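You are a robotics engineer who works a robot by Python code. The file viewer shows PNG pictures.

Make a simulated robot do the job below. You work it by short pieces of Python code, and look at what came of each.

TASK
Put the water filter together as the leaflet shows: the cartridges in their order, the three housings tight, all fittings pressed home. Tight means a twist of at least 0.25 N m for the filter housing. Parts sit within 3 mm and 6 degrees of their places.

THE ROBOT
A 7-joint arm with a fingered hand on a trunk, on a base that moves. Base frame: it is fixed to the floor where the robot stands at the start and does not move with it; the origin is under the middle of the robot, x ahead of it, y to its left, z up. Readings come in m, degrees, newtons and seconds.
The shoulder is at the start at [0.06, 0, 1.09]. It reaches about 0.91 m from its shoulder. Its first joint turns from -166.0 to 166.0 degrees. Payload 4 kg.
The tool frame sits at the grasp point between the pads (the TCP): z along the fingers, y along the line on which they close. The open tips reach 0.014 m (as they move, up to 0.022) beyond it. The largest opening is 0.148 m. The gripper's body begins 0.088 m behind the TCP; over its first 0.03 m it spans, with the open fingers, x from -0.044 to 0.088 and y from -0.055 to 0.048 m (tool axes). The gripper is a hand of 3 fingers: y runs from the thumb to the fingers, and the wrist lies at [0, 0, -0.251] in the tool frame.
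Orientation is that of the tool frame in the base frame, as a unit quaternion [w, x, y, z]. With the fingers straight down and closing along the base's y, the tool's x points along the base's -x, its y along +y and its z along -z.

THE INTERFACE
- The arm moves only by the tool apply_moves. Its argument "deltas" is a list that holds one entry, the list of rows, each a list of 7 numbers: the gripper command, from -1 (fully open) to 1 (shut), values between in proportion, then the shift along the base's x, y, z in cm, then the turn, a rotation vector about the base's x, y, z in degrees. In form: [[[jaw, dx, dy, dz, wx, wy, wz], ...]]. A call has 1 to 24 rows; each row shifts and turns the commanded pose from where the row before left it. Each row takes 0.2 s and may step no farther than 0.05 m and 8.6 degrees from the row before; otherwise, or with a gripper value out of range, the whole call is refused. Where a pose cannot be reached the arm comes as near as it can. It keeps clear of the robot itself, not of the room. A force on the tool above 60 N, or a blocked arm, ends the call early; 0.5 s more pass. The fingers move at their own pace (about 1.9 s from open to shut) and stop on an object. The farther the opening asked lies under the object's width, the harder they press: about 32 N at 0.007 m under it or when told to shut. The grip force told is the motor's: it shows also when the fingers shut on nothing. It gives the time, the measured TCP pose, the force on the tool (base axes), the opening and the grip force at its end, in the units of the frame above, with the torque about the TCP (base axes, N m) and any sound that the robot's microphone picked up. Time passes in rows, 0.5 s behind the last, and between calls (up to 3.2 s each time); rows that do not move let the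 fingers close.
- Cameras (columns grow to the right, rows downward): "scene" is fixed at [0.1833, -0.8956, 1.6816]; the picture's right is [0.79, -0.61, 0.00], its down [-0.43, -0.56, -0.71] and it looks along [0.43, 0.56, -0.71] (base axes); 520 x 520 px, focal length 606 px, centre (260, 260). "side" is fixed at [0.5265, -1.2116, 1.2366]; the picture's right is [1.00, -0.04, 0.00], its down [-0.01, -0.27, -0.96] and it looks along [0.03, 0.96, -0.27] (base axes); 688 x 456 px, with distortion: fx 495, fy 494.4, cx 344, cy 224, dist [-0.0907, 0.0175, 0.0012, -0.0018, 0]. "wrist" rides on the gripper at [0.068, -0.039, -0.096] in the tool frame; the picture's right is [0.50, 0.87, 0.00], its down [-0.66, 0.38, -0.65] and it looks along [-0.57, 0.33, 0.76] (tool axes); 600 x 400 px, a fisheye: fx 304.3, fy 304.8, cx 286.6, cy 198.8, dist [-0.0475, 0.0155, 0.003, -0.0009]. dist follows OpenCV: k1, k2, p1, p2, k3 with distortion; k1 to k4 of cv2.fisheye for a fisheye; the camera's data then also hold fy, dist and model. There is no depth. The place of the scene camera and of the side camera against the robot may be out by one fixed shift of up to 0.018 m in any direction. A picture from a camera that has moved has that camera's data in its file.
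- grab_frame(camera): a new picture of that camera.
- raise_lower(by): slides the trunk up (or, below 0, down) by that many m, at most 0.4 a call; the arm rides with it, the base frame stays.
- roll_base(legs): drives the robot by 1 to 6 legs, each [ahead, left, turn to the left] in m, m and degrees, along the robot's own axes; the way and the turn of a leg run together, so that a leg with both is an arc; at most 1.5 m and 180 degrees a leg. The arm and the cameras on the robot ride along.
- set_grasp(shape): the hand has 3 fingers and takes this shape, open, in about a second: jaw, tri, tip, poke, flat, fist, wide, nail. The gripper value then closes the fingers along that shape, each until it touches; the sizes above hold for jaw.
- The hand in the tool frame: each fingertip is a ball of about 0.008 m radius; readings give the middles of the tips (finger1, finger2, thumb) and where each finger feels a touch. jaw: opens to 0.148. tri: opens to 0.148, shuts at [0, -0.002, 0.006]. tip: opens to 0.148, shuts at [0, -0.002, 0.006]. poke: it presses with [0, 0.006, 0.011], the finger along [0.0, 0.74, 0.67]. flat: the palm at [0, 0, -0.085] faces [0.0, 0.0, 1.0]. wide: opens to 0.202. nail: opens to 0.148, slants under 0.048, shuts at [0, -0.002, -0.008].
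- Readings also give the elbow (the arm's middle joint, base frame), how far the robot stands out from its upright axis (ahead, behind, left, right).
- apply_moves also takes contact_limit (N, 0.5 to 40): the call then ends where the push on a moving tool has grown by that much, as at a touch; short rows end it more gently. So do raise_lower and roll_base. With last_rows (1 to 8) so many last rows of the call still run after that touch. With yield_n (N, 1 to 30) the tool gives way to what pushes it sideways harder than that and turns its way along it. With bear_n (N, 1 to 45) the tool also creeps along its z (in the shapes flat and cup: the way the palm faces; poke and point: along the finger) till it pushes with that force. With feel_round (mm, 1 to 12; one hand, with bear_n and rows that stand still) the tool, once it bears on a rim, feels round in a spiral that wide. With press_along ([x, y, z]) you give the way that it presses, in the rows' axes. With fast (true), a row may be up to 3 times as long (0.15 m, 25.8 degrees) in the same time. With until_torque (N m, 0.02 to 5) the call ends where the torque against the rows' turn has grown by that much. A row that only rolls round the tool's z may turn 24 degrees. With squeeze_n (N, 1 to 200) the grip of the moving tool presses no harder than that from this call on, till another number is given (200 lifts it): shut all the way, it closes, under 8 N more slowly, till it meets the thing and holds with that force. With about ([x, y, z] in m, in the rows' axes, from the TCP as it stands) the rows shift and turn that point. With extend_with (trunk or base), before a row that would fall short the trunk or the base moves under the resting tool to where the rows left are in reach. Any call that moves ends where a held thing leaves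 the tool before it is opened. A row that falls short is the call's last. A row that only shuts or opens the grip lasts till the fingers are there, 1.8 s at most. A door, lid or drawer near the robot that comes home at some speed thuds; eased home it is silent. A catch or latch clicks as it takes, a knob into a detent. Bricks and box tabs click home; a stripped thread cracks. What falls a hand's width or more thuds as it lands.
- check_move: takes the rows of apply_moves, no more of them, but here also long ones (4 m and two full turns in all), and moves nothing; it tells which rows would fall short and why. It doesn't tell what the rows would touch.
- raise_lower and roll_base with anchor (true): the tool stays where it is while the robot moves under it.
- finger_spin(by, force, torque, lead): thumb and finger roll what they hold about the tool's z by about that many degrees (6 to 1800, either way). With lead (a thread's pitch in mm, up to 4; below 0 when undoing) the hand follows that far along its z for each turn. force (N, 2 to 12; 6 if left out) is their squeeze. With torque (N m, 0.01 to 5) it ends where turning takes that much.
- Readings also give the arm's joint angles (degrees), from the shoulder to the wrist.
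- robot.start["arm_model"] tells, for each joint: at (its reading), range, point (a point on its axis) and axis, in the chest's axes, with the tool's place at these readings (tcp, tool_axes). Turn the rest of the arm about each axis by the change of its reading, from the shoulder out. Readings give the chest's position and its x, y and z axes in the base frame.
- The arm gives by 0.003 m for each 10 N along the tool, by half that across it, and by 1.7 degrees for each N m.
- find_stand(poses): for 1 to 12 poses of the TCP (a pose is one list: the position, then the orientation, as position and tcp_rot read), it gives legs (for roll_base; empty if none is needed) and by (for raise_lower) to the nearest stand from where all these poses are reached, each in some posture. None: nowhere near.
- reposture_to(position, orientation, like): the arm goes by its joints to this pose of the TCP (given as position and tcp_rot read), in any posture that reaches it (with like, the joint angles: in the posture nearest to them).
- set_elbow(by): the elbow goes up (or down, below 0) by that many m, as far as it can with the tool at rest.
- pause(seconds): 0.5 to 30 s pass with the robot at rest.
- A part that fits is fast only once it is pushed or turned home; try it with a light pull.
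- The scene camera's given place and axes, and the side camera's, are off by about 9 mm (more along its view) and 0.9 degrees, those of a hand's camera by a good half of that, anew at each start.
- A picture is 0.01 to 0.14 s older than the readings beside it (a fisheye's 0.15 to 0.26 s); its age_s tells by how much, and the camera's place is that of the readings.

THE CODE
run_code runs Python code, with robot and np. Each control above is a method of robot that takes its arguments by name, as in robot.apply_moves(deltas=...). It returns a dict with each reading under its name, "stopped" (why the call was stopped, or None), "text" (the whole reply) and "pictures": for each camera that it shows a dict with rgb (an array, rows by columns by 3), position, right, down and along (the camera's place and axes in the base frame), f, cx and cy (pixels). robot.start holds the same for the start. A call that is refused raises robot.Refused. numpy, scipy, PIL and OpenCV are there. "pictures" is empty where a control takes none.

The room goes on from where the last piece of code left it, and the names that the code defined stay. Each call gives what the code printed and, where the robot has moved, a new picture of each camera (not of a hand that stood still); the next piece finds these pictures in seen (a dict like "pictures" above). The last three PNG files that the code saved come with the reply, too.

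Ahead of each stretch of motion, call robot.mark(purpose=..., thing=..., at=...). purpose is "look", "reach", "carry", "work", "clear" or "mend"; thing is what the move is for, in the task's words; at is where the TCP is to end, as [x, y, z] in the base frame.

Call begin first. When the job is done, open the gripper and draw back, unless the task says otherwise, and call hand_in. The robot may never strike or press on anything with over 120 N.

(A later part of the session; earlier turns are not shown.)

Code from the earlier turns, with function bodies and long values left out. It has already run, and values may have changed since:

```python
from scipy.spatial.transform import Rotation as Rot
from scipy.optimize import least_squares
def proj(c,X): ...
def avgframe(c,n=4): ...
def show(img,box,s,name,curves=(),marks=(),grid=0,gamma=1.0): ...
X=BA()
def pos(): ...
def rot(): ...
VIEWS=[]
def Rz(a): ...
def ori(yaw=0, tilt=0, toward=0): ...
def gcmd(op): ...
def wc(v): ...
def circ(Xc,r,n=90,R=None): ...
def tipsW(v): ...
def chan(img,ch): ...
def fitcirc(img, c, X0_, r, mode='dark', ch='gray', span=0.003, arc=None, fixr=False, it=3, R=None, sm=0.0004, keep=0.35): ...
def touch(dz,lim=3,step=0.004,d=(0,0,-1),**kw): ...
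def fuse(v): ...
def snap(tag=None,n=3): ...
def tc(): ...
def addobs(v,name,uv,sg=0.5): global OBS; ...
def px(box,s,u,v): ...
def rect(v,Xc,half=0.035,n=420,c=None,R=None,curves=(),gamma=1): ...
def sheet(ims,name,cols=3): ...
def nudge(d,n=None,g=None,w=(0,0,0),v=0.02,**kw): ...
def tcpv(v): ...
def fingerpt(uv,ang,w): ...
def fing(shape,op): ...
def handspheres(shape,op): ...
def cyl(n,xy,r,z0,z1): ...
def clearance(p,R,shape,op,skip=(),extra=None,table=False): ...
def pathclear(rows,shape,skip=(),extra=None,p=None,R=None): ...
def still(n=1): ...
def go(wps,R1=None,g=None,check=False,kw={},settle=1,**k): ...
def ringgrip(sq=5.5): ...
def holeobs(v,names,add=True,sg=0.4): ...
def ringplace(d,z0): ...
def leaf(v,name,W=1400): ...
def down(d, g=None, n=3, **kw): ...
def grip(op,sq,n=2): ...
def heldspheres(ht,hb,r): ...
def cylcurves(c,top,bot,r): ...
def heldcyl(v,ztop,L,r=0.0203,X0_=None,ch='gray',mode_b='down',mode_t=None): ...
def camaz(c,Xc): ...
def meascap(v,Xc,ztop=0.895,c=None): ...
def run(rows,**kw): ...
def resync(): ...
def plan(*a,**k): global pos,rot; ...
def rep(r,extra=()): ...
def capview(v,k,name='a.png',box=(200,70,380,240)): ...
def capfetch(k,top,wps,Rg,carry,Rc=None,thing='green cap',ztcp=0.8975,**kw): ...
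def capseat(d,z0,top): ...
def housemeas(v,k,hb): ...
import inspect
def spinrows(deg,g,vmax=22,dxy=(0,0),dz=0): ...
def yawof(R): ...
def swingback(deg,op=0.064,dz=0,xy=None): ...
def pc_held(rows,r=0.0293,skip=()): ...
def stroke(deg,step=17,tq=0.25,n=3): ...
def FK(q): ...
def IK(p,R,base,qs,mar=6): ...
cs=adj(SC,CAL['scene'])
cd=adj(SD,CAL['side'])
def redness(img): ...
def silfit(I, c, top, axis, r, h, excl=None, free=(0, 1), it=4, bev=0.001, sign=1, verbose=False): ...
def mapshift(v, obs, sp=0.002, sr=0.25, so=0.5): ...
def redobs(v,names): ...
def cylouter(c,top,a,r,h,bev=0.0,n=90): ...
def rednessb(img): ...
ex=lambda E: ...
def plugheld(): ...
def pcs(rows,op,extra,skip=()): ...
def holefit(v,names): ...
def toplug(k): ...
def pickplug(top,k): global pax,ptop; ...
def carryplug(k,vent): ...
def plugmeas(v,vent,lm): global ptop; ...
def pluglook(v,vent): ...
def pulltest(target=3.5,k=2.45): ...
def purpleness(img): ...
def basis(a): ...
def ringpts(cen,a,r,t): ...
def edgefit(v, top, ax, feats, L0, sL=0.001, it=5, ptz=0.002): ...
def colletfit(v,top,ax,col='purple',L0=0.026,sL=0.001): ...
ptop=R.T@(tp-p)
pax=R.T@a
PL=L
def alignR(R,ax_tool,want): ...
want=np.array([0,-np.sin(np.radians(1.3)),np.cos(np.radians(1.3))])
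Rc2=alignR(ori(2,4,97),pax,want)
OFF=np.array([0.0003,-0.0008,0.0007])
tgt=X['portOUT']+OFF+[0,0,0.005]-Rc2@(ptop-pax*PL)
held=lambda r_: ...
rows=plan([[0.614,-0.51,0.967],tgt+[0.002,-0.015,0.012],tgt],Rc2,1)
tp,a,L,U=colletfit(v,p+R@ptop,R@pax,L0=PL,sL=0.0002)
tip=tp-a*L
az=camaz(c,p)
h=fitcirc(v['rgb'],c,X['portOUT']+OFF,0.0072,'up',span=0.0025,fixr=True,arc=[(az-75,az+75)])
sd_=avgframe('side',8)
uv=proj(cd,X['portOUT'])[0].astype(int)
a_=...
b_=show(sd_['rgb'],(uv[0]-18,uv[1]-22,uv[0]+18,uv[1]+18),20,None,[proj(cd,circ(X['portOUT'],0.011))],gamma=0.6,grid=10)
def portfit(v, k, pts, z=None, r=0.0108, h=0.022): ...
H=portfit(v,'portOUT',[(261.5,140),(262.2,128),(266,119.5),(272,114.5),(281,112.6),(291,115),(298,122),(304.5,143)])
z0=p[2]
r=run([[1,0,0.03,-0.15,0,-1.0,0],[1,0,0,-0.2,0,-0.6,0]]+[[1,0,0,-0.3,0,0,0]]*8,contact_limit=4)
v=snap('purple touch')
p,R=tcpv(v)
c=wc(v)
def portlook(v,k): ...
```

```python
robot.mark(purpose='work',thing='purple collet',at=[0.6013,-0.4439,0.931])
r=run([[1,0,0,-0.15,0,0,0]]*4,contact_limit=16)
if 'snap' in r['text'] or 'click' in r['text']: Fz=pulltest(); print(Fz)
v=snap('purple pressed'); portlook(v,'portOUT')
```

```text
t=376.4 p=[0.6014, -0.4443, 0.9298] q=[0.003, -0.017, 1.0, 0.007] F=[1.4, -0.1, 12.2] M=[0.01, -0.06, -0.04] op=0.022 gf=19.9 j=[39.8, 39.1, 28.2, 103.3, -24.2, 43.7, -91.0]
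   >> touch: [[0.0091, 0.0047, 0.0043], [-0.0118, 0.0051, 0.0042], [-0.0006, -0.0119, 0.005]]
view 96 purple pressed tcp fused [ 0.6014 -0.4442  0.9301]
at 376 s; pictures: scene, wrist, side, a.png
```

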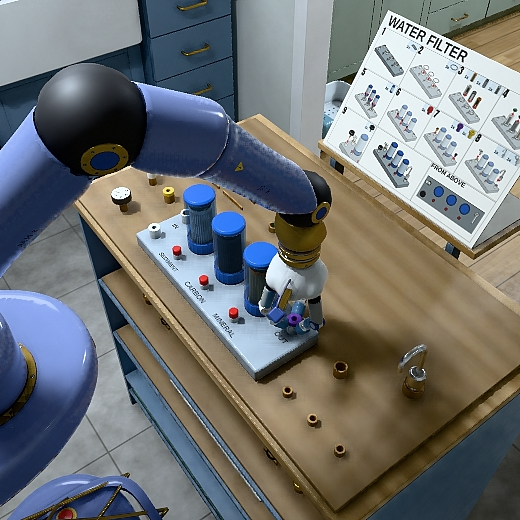

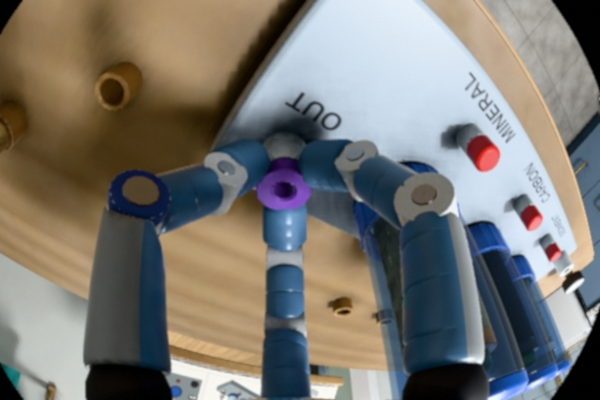

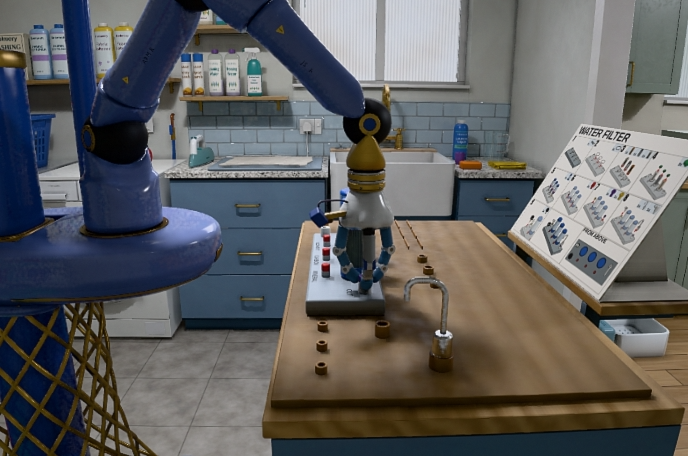

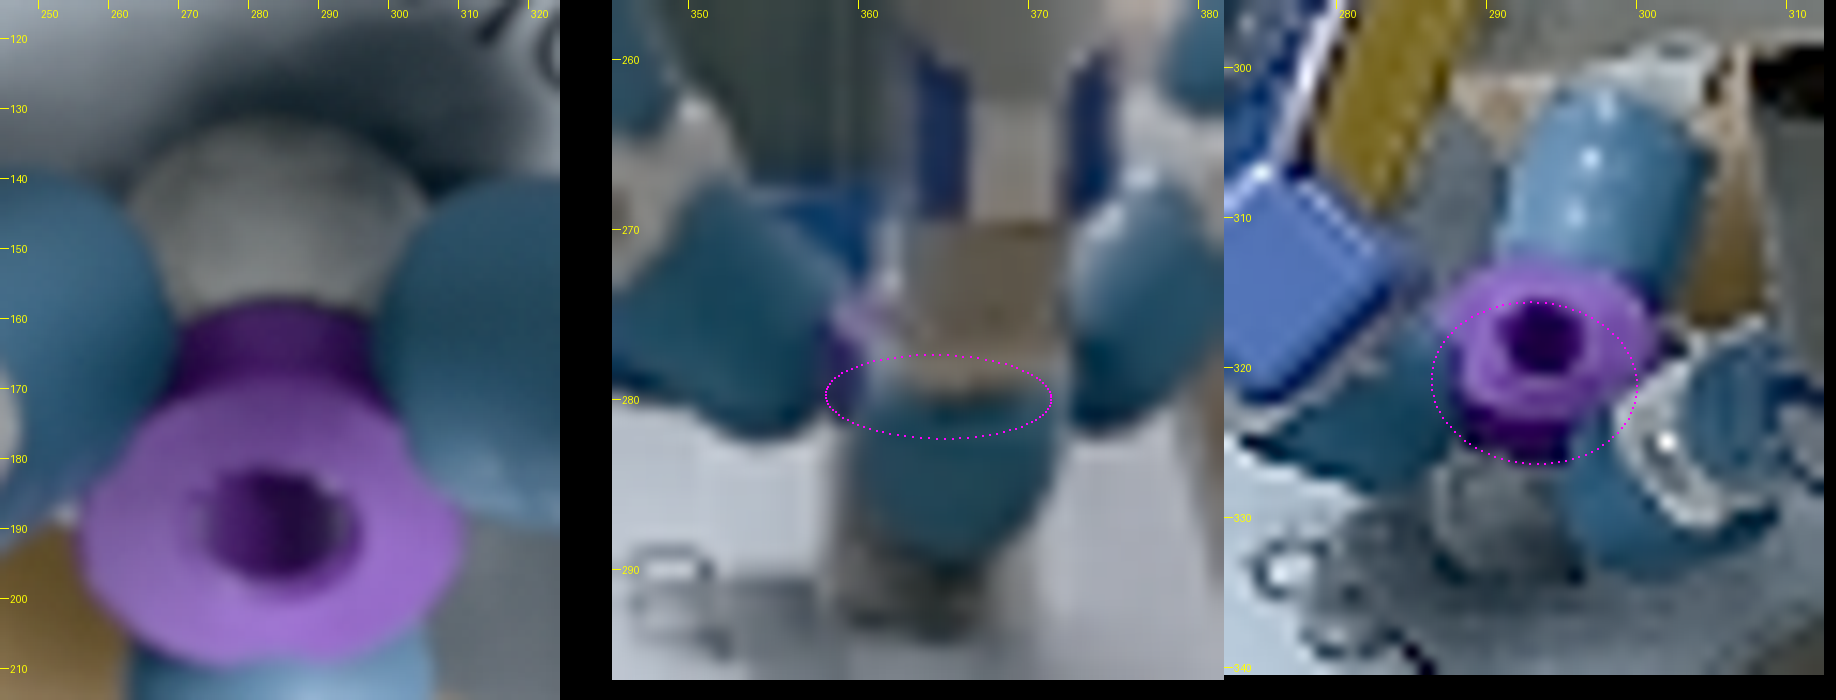

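```python
r=run([[1,0,0,-0.13,0,0,0]]*3+still(2),squeeze_n=30)
print(r['fingertips'])
if 'snap' in r['text'] or 'click' in r['text']: Fz=pulltest(); print(Fz)
v=snap('purple pressed2'); portlook(v,'portOUT')
```

```text
t=377.5 p=[0.6016, -0.4443, 0.9289] q=[0.003, -0.017, 1.0, 0.008] F=[-1.1, -0.1, 17.8] M=[0.06, 0.02, -0.02] op=0.0227 gf=29.6 j=[39.8, 39.4, 28.1, 103.3, -24.3, 43.5, -91.1]
   >> mean force: [-0.79, -0.69, 16.94]
   >> touch: [[0.0095, 0.0047, 0.0083], [-0.0107, 0.0044, 0.006], [0.0, -0.0101, 0.0031]]
[[0.0109, 0.0055, 0.0032], [-0.011, 0.0075, 0.0027], [0.0, -0.0134, 0.001]]
view 97 purple pressed2 tcp fused [ 0.6012 -0.4444  0.9292]
at 378 s; pictures: scene, wrist, side, a.png
```

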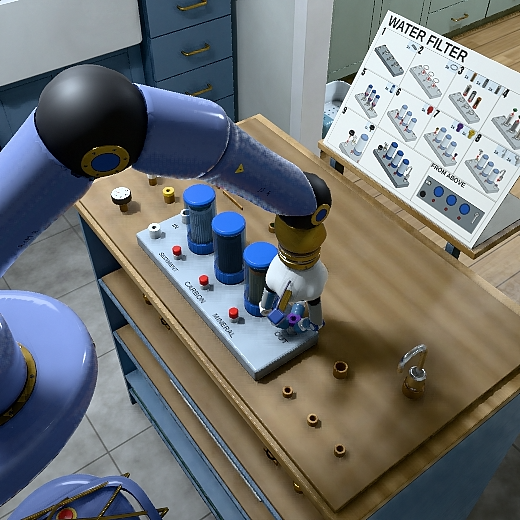

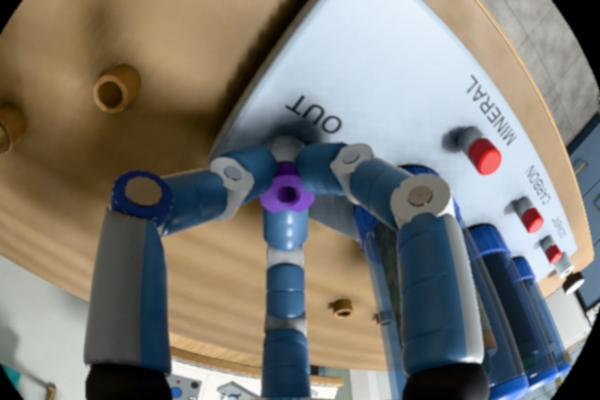

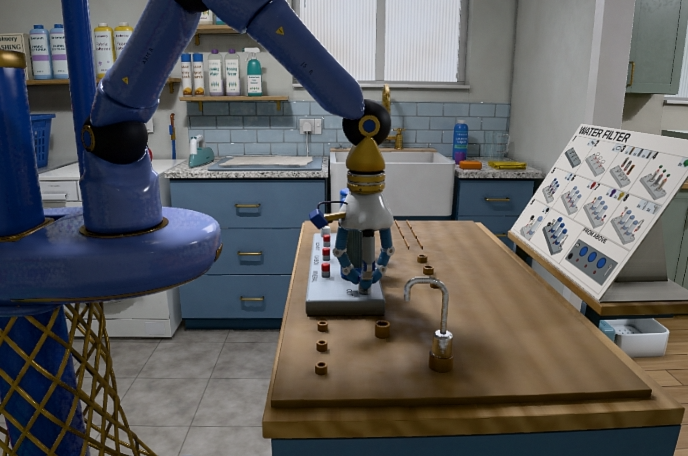

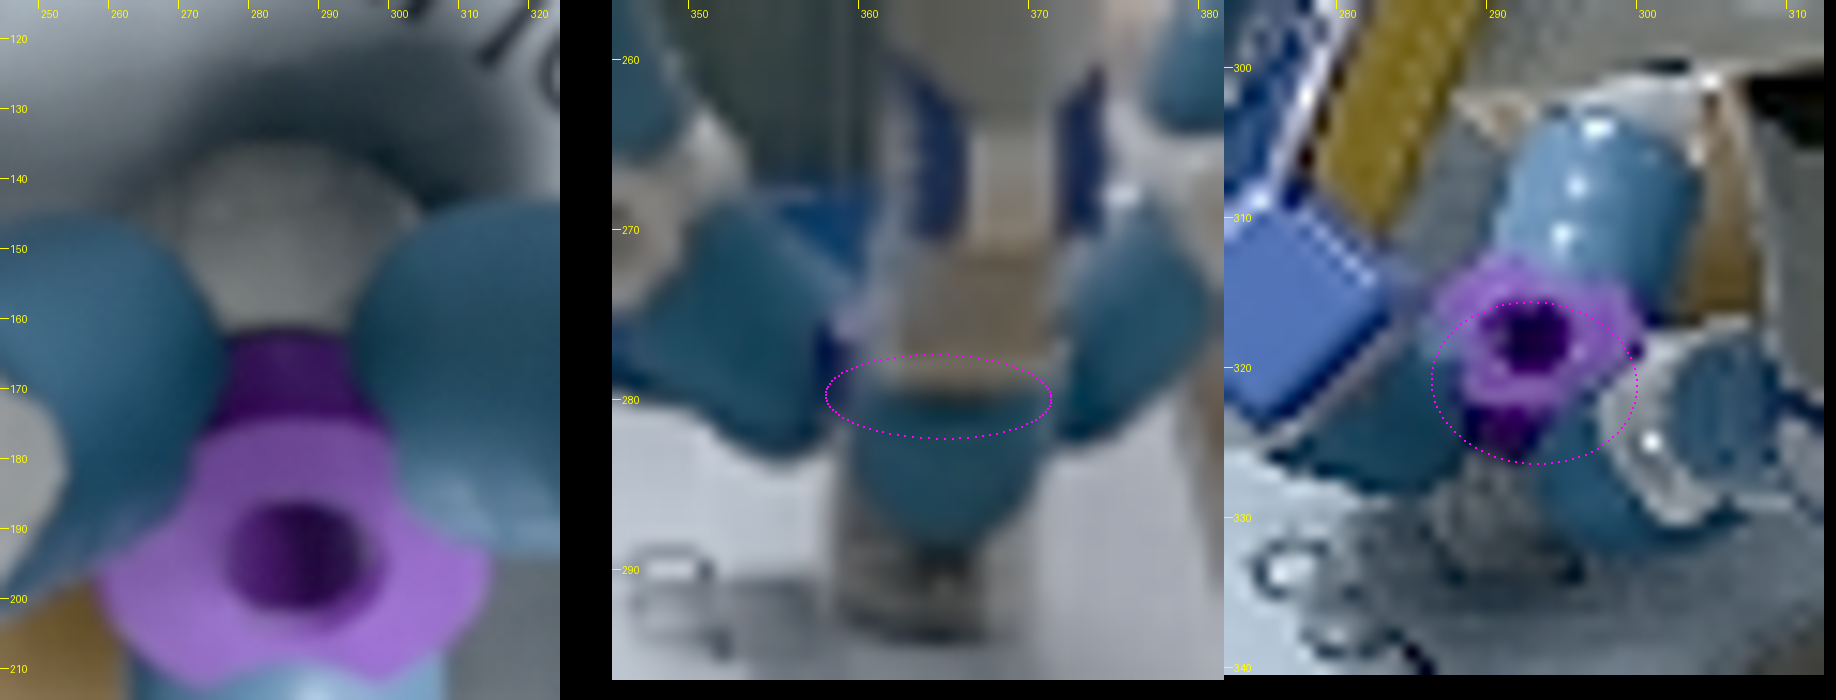

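```python
g1=gcmd(0.030); g2=gcmd(0.005)
r=run([[g1,0,0,0.55,0,0,0],[g1,0,0,0,0,0,0],[g1,0,0,0.9,0,0,0],[g1,0,0,0.9,0,0,0],[g2,0.03,0.03,0.45,0,0,0],[g2,0,0,0,0,0,0]],squeeze_n=20)
print(r['fingertips'])
v=snap('purple tips'); portlook(v,'portOUT')
```

```text
t=379.2 p=[0.6006, -0.444, 0.949] q=[0.001, -0.016, 1.0, 0.009] F=[0.2, 0.3, 0.5] M=[0.02, -0.01, 0.01] op=0.0086 gf=5.6 j=[40.6, 37.0, 29.3, 102.9, -22.8, 46.3, -92.0]
[[0.0081, 0.0047, 0.0045], [-0.0064, 0.0033, 0.0038], [-0.0002, -0.0089, 0.0041]]
view 98 purple tips tcp fused [ 0.6017 -0.4439  0.9497]
at 379 s; pictures: scene, wrist, side, a.png
```

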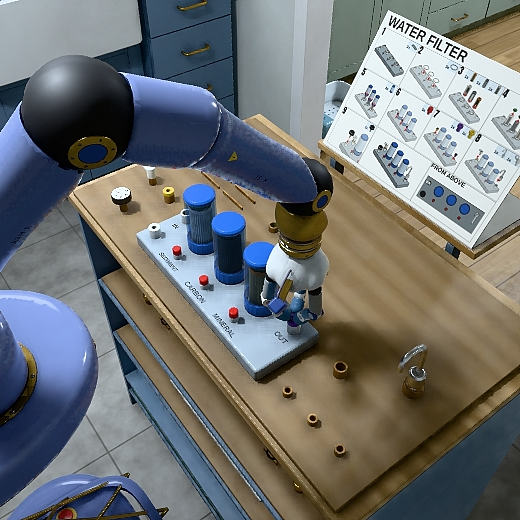

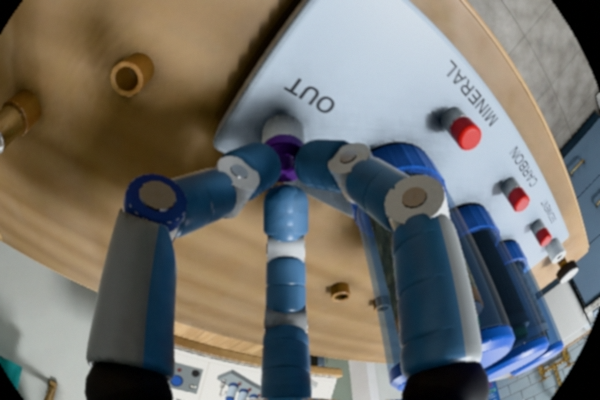

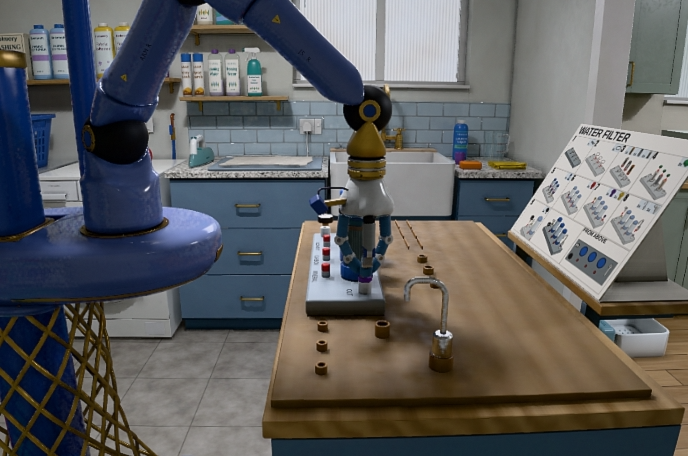

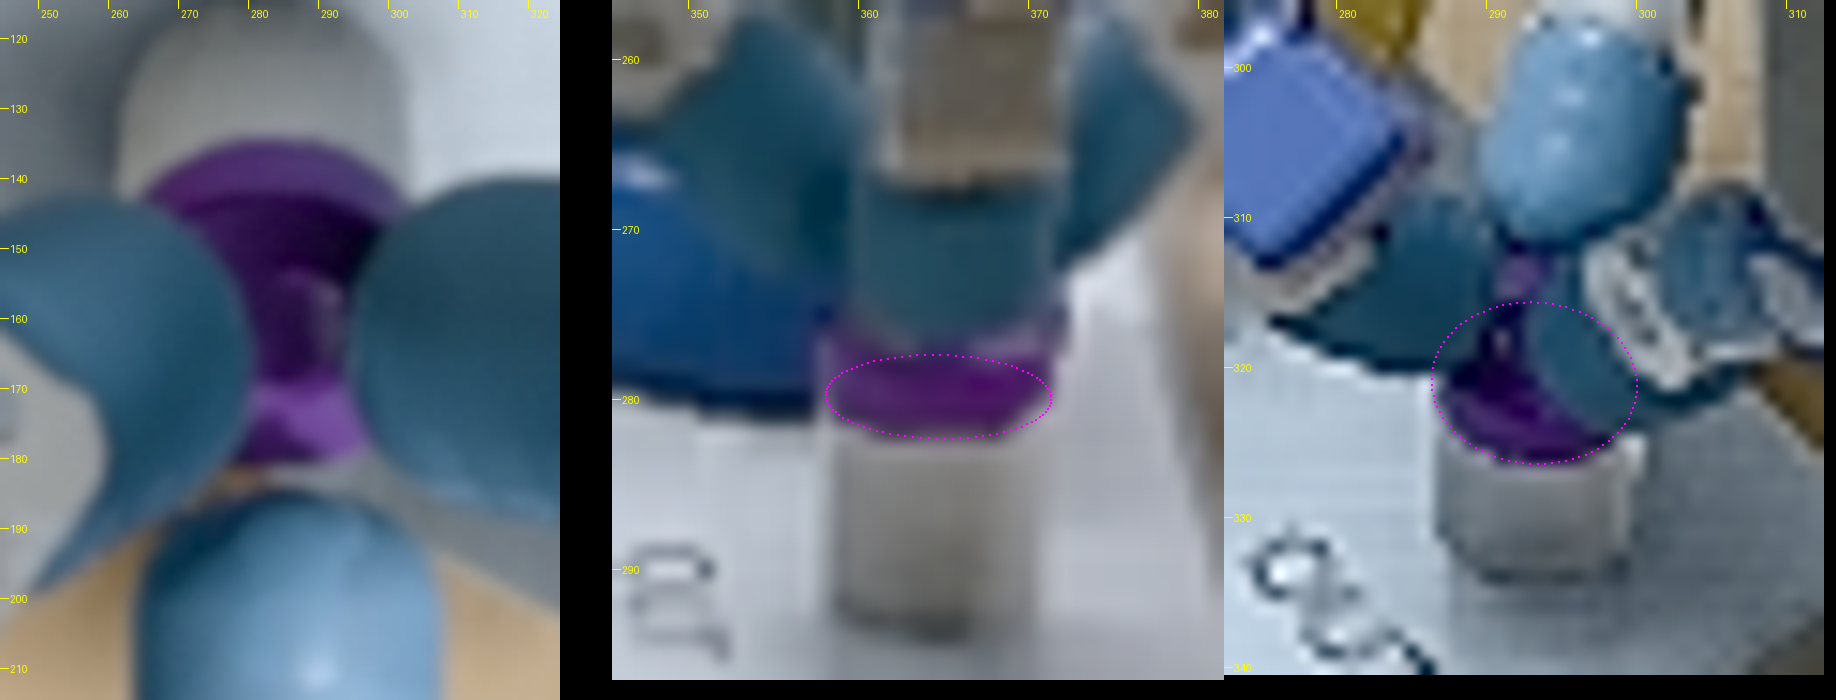

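```python
r=run([[g2,0,0,-0.2,0,0,0]]*7,contact_limit=20)
print(r['fingertips'])
v=snap('purple top press'); portlook(v,'portOUT')
```

```text
t=381.2 p=[0.6017, -0.4449, 0.9462] q=[0.001, -0.016, 1.0, 0.008] F=[0.1, -0.3, 4.4] M=[0.0, -0.06, 0.0] op=0.0043 gf=0.1 j=[40.4, 37.4, 29.1, 102.9, -23.0, 45.9, -91.9]
   >> touch: [[0.0077, 0.0032, 0.0144], [-0.0097, 0.0026, 0.0153], -]
   >> stopped in row 7: the force on the tool changed by as much as was asked; the commanded pose now lies on the row's line, as far along as the tool got
[[0.0095, 0.0054, 0.0063], [-0.0104, 0.0051, 0.0054], [0.0004, -0.0109, 0.0063]]
view 99 purple top press tcp fused [ 0.6018 -0.4443  0.9466]
at 381 s; pictures: scene, wrist, side, a.png
```

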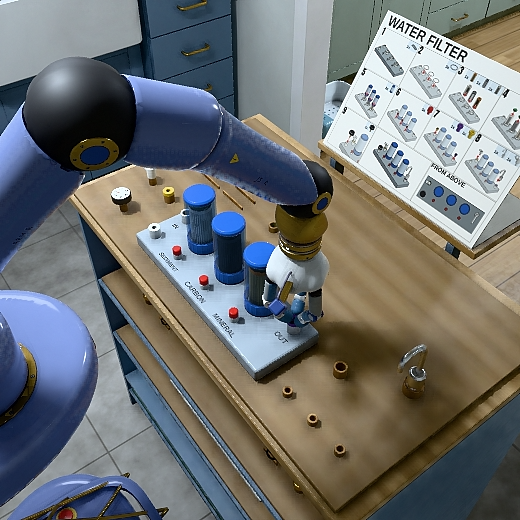

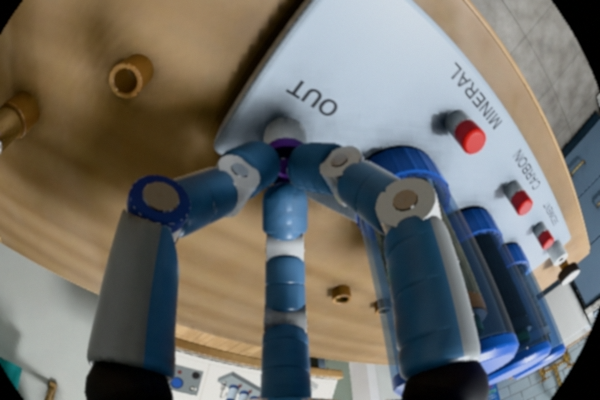

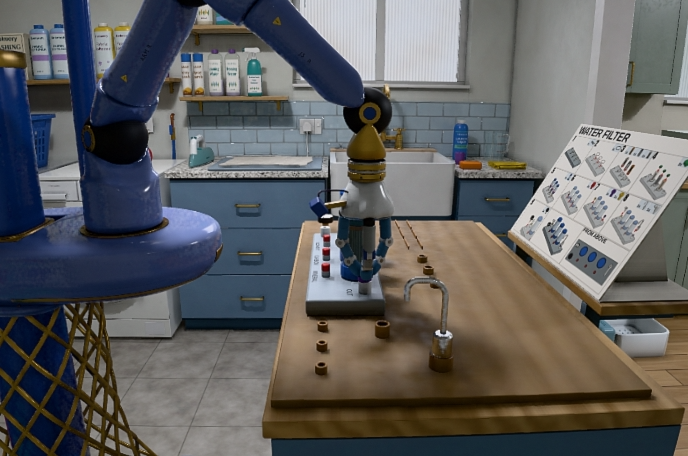

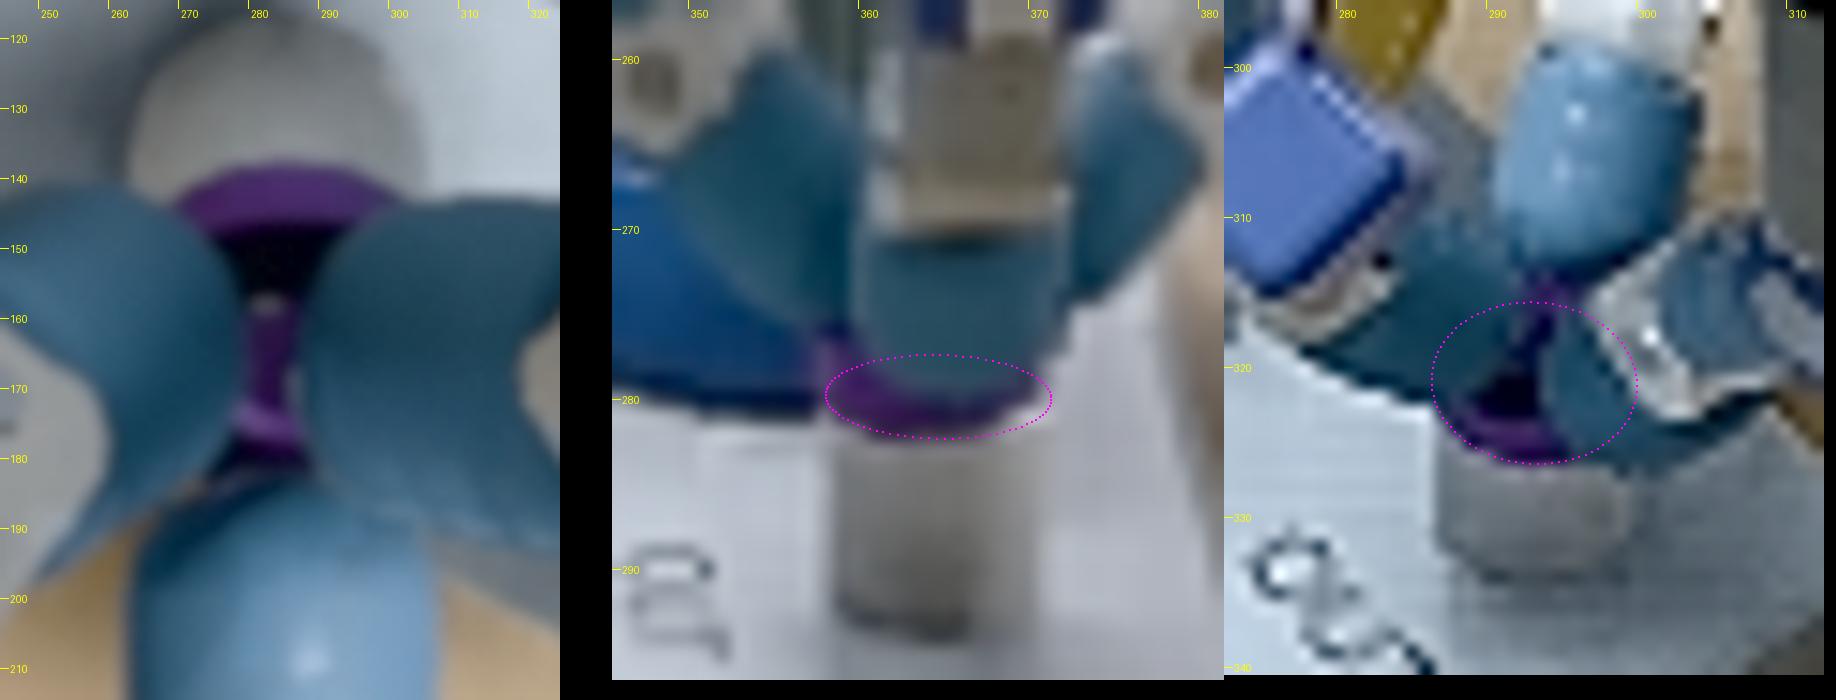

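```python
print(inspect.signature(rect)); print([ (i,vv['tag']) for i,vv in enumerate(VIEWS)])
sc_=avgframe('scene',12); sd_=avgframe('side',12)
show(sc_['rgb'],(325,0,520,250),6,'a.png'); show(sd_['rgb'],(505,115,688,295),8,'b.png')
```

```text
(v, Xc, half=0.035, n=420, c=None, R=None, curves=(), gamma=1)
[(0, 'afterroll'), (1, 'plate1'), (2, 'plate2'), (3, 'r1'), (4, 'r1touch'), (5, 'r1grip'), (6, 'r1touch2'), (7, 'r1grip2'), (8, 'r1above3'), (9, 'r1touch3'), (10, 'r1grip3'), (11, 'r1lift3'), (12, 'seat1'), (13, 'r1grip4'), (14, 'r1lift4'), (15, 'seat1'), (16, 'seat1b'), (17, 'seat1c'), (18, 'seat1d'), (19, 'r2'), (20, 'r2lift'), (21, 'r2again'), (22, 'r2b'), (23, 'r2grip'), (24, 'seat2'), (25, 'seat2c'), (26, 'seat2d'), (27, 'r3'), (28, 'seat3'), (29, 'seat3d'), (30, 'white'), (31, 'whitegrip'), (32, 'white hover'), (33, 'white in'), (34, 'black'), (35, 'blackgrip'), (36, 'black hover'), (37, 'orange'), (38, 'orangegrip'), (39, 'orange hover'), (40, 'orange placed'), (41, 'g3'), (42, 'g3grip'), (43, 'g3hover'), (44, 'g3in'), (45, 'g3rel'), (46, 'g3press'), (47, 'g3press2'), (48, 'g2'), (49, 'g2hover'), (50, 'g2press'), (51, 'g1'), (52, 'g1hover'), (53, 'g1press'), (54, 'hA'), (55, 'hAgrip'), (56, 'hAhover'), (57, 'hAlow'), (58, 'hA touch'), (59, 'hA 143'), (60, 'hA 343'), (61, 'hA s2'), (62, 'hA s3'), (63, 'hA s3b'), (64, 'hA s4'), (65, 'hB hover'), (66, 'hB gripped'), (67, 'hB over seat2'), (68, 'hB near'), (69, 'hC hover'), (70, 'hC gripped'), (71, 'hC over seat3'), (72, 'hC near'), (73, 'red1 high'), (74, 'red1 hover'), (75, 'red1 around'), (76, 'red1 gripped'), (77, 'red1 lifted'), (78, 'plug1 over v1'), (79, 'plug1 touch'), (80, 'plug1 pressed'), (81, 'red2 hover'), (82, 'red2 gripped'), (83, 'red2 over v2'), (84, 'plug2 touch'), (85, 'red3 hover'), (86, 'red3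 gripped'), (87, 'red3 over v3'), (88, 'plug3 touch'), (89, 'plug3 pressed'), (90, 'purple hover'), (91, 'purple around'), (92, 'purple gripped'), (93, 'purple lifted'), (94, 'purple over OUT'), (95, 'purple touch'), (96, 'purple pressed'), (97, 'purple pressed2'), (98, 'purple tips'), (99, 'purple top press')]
at 381 s; pictures: a.png, b.png
```

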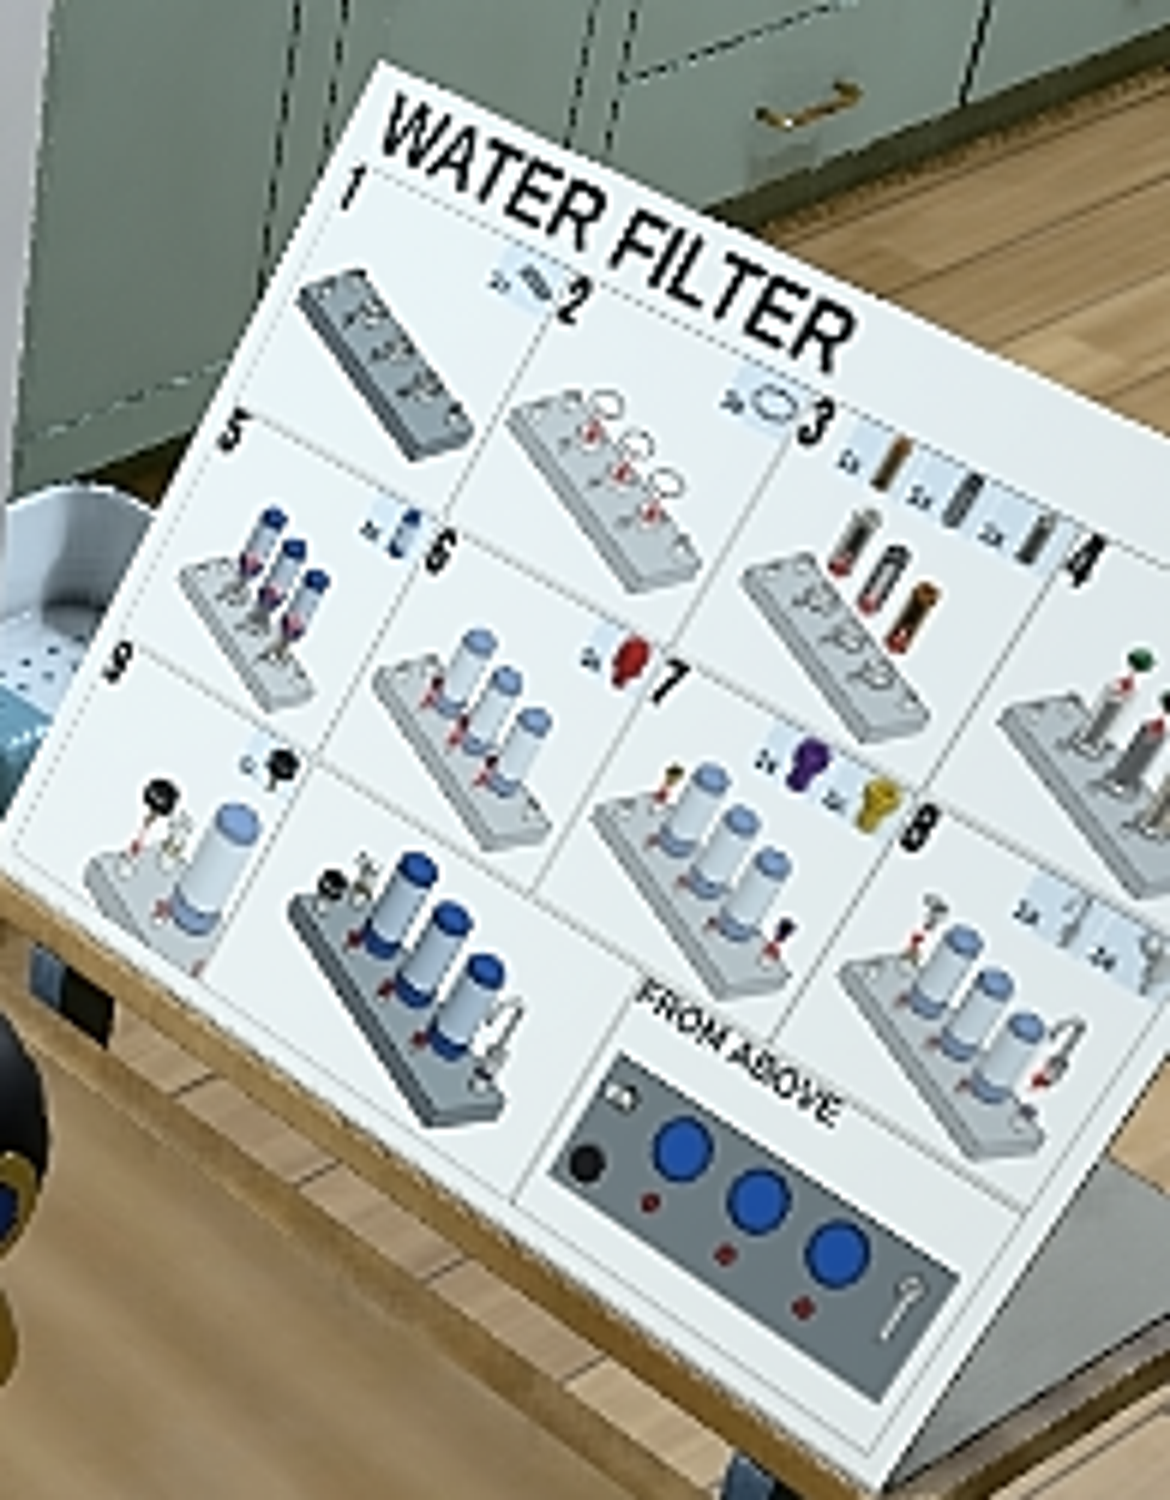

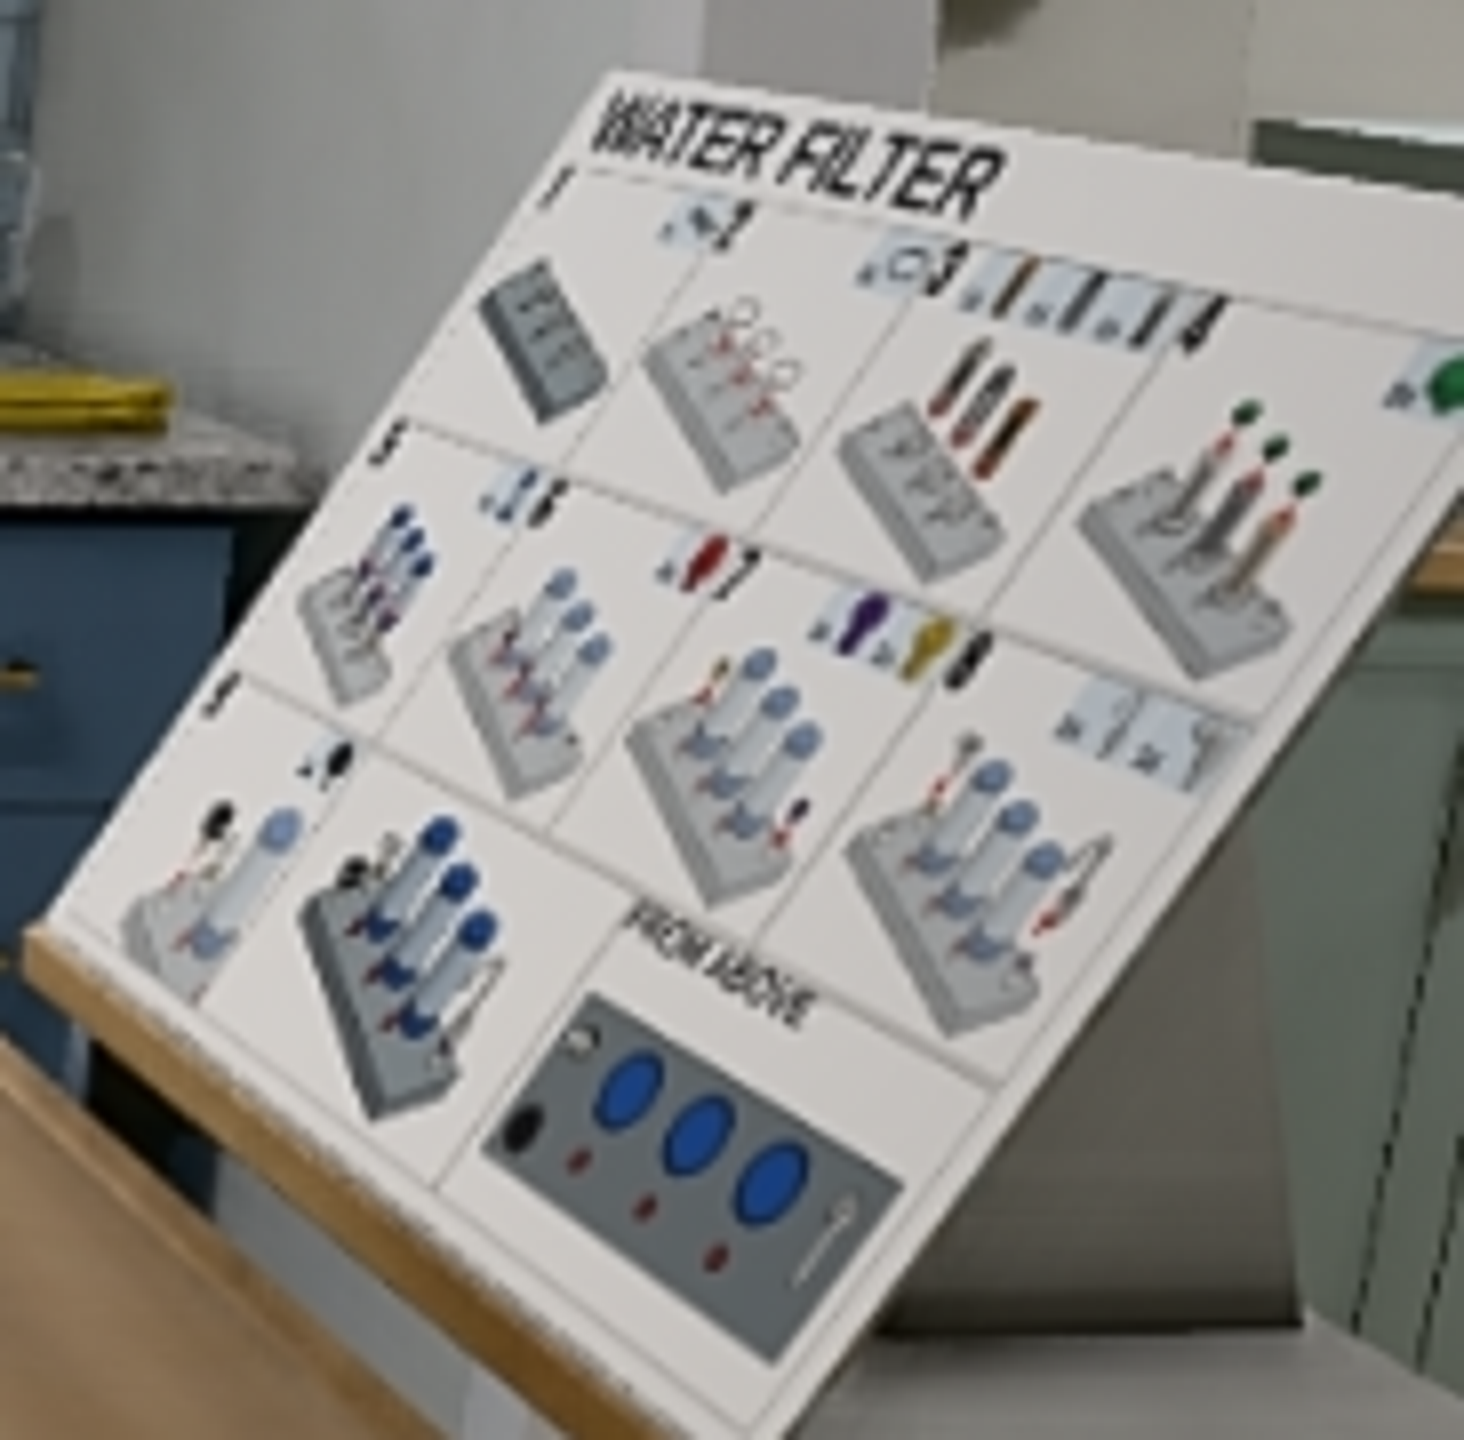

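```python
r=run([[1,0,0,0.05,0,0,0],[1,0,0,0,0,0,0]]+[[1,0,0,-0.25,0,0,0]]*5+[[1,0,0,-0.1,0,0,0]]+still(2),contact_limit=38)
print(r['fingertips'])
v=snap('purple top press2'); portlook(v,'portOUT')
```

```text
t=383.9 p=[0.6005, -0.4451, 0.9442] q=[0.003, -0.016, 1.0, 0.005] F=[0.3, -2.5, 28.6] M=[-0.12, 0.02, 0.0] op=0.0092 gf=18.4 j=[39.9, 37.8, 28.6, 103.0, -23.6, 45.1, -91.3]
   >> mean force: [-1.3, -2.1, 31.2]
   >> touch: [-, -, [0.0009, -0.0058, 0.0103]]
[[0.0051, 0.0027, 0.0033], [-0.0056, 0.0033, 0.0032], [0.0001, -0.0069, 0.004]]
view 100 purple top press2 tcp fused [ 0.6009 -0.4449  0.9436]
at 384 s; pictures: scene, wrist, side, a.png
```

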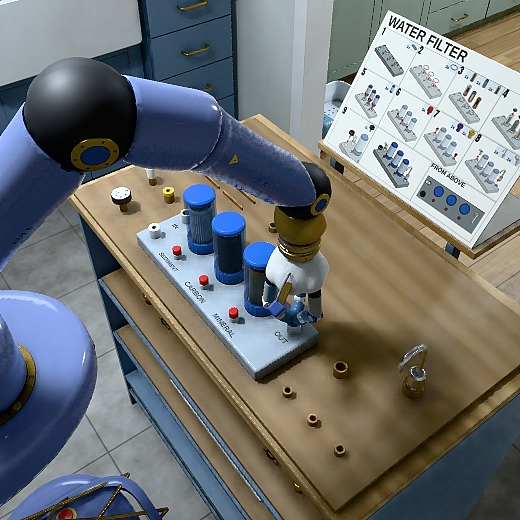

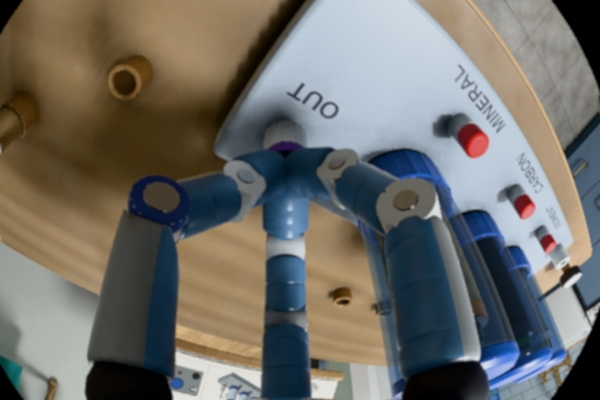

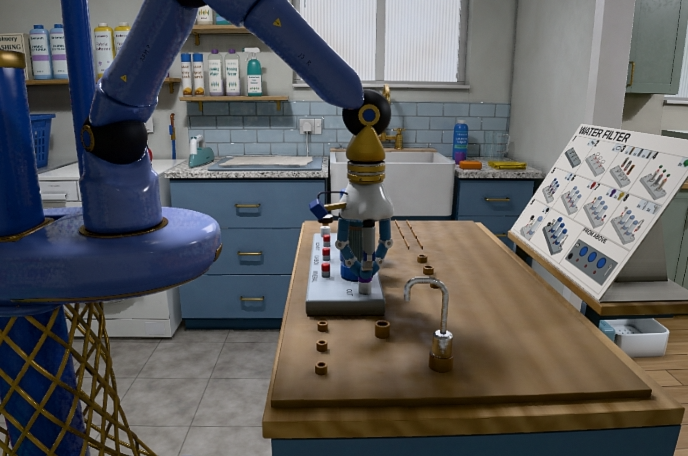

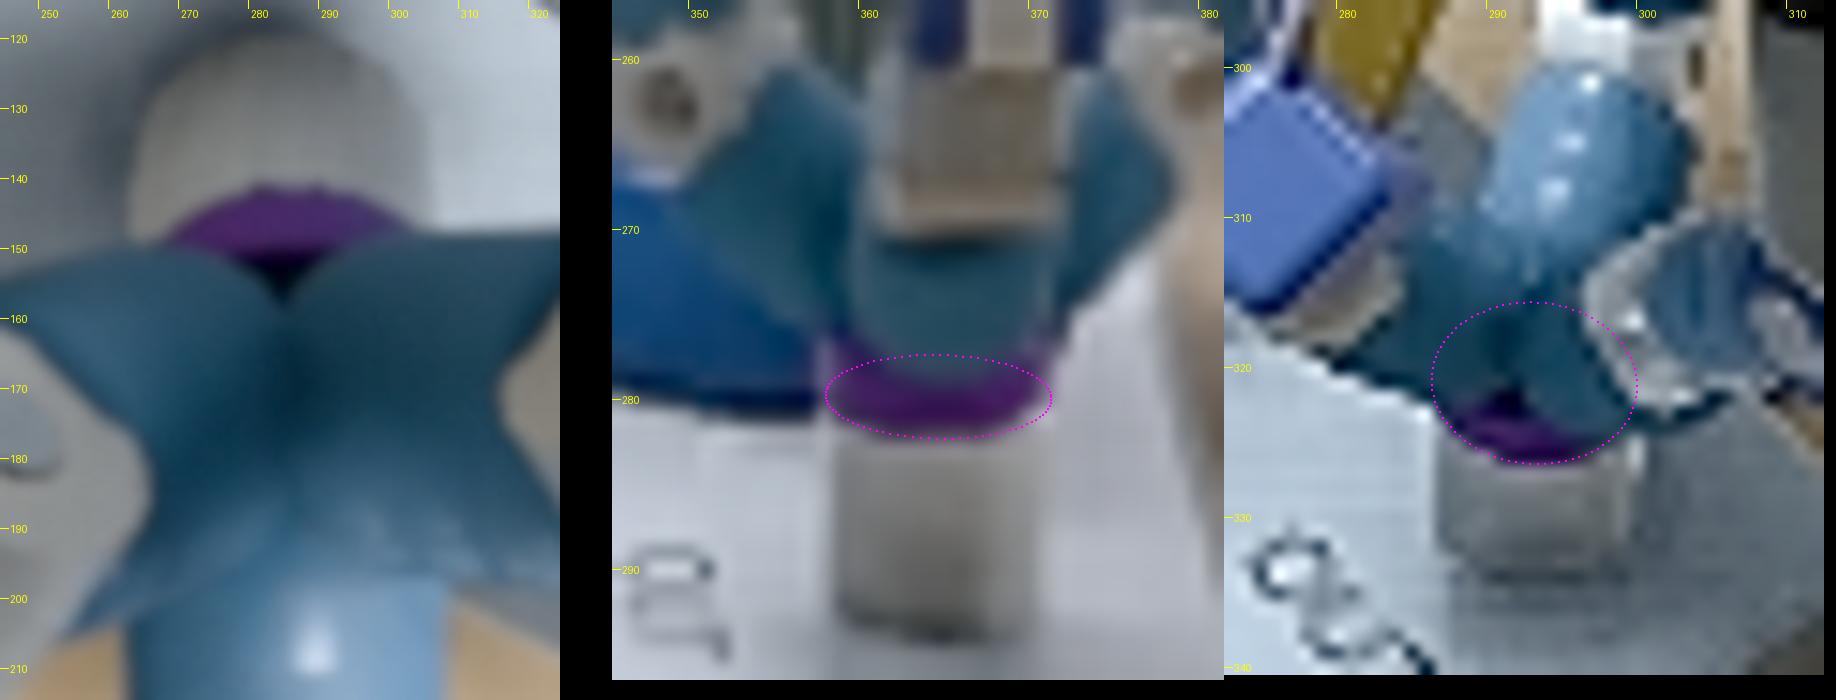

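```python
g1=gcmd(0.030)
r=run([[1,0,0,0.8,0,0,0],[1,0,0,0.8,0,0,0],[g1,0,0,0,0,0,0]],squeeze_n=10); resync(); p=pos(); print(p)
d=np.array([0.6016,-0.4441,0.9340])-p
r=run(down(d,g1,3)+[[1,0,0,0,0,0,0]]*2,squeeze_n=10); print(r['fingertips'])
v=snap('purple regrip')
r=run([[1,0,0,0.08,0,0,0]]*2+still(2)); print(r['fingertips'])
v2_=snap('purple pull')
sheet([show(vv['rgb'],(245,115,325,215),7,None,grid=10,gamma=0.7) for vv in(v,v2_)],'a.png',2)
```

```text
t=385.0 p=[0.6014, -0.4434, 0.9476] q=[0.001, -0.016, 1.0, 0.008] F=[-0.5, 0.2, -0.5] M=[0.02, 0.01, -0.01] op=0.0301 gf=0.0 j=[40.4, 37.1, 29.1, 102.9, -22.8, 46.1, -92.0]
[ 0.6014 -0.4434  0.9476]
t=387.2 p=[0.6003, -0.445, 0.9352] q=[0.001, -0.016, 1.0, 0.008] F=[-0.3, -0.1, -0.4] M=[-0.02, 0.0, -0.01] op=0.0188 gf=8.5 j=[39.9, 38.5, 28.3, 103.3, -23.7, 44.4, -91.5]
   >> mean force: [0.39, -0.17, 0.19]
   >> touch: [[0.0092, 0.0044, 0.0049], [-0.0114, 0.0056, 0.0049], [-0.0004, -0.0113, 0.006]]
[[0.0141, 0.0082, 0.0048], [-0.0153, 0.0091, 0.0047], [0.0003, -0.0163, 0.0062]]
view 101 purple regrip tcp fused [ 0.6012 -0.4446  0.9348]
t=388.1 p=[0.601, -0.4442, 0.9366] q=[0.001, -0.016, 1.0, 0.008] F=[-0.3, -0.2, 0.2] M=[-0.01, 0.03, -0.02] op=0.019 gf=8.2 j=[39.9, 38.4, 28.4, 103.1, -23.6, 44.7, -91.5]
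   >> mean force: [-0.63, -0.81, 0.29]
   >> touch: [[0.0085, 0.0051, 0.0044], [-0.0104, 0.0051, 0.0058], [-0.0013, -0.0111, 0.0061]]
[[0.0141, 0.0082, 0.0048], [-0.0142, 0.0091, 0.006], [0.0003, -0.0163, 0.0062]]
view 102 purple pull tcp fused [ 0.6019 -0.4439  0.9369]
at 388 s; pictures: scene, wrist, side, a.png
```

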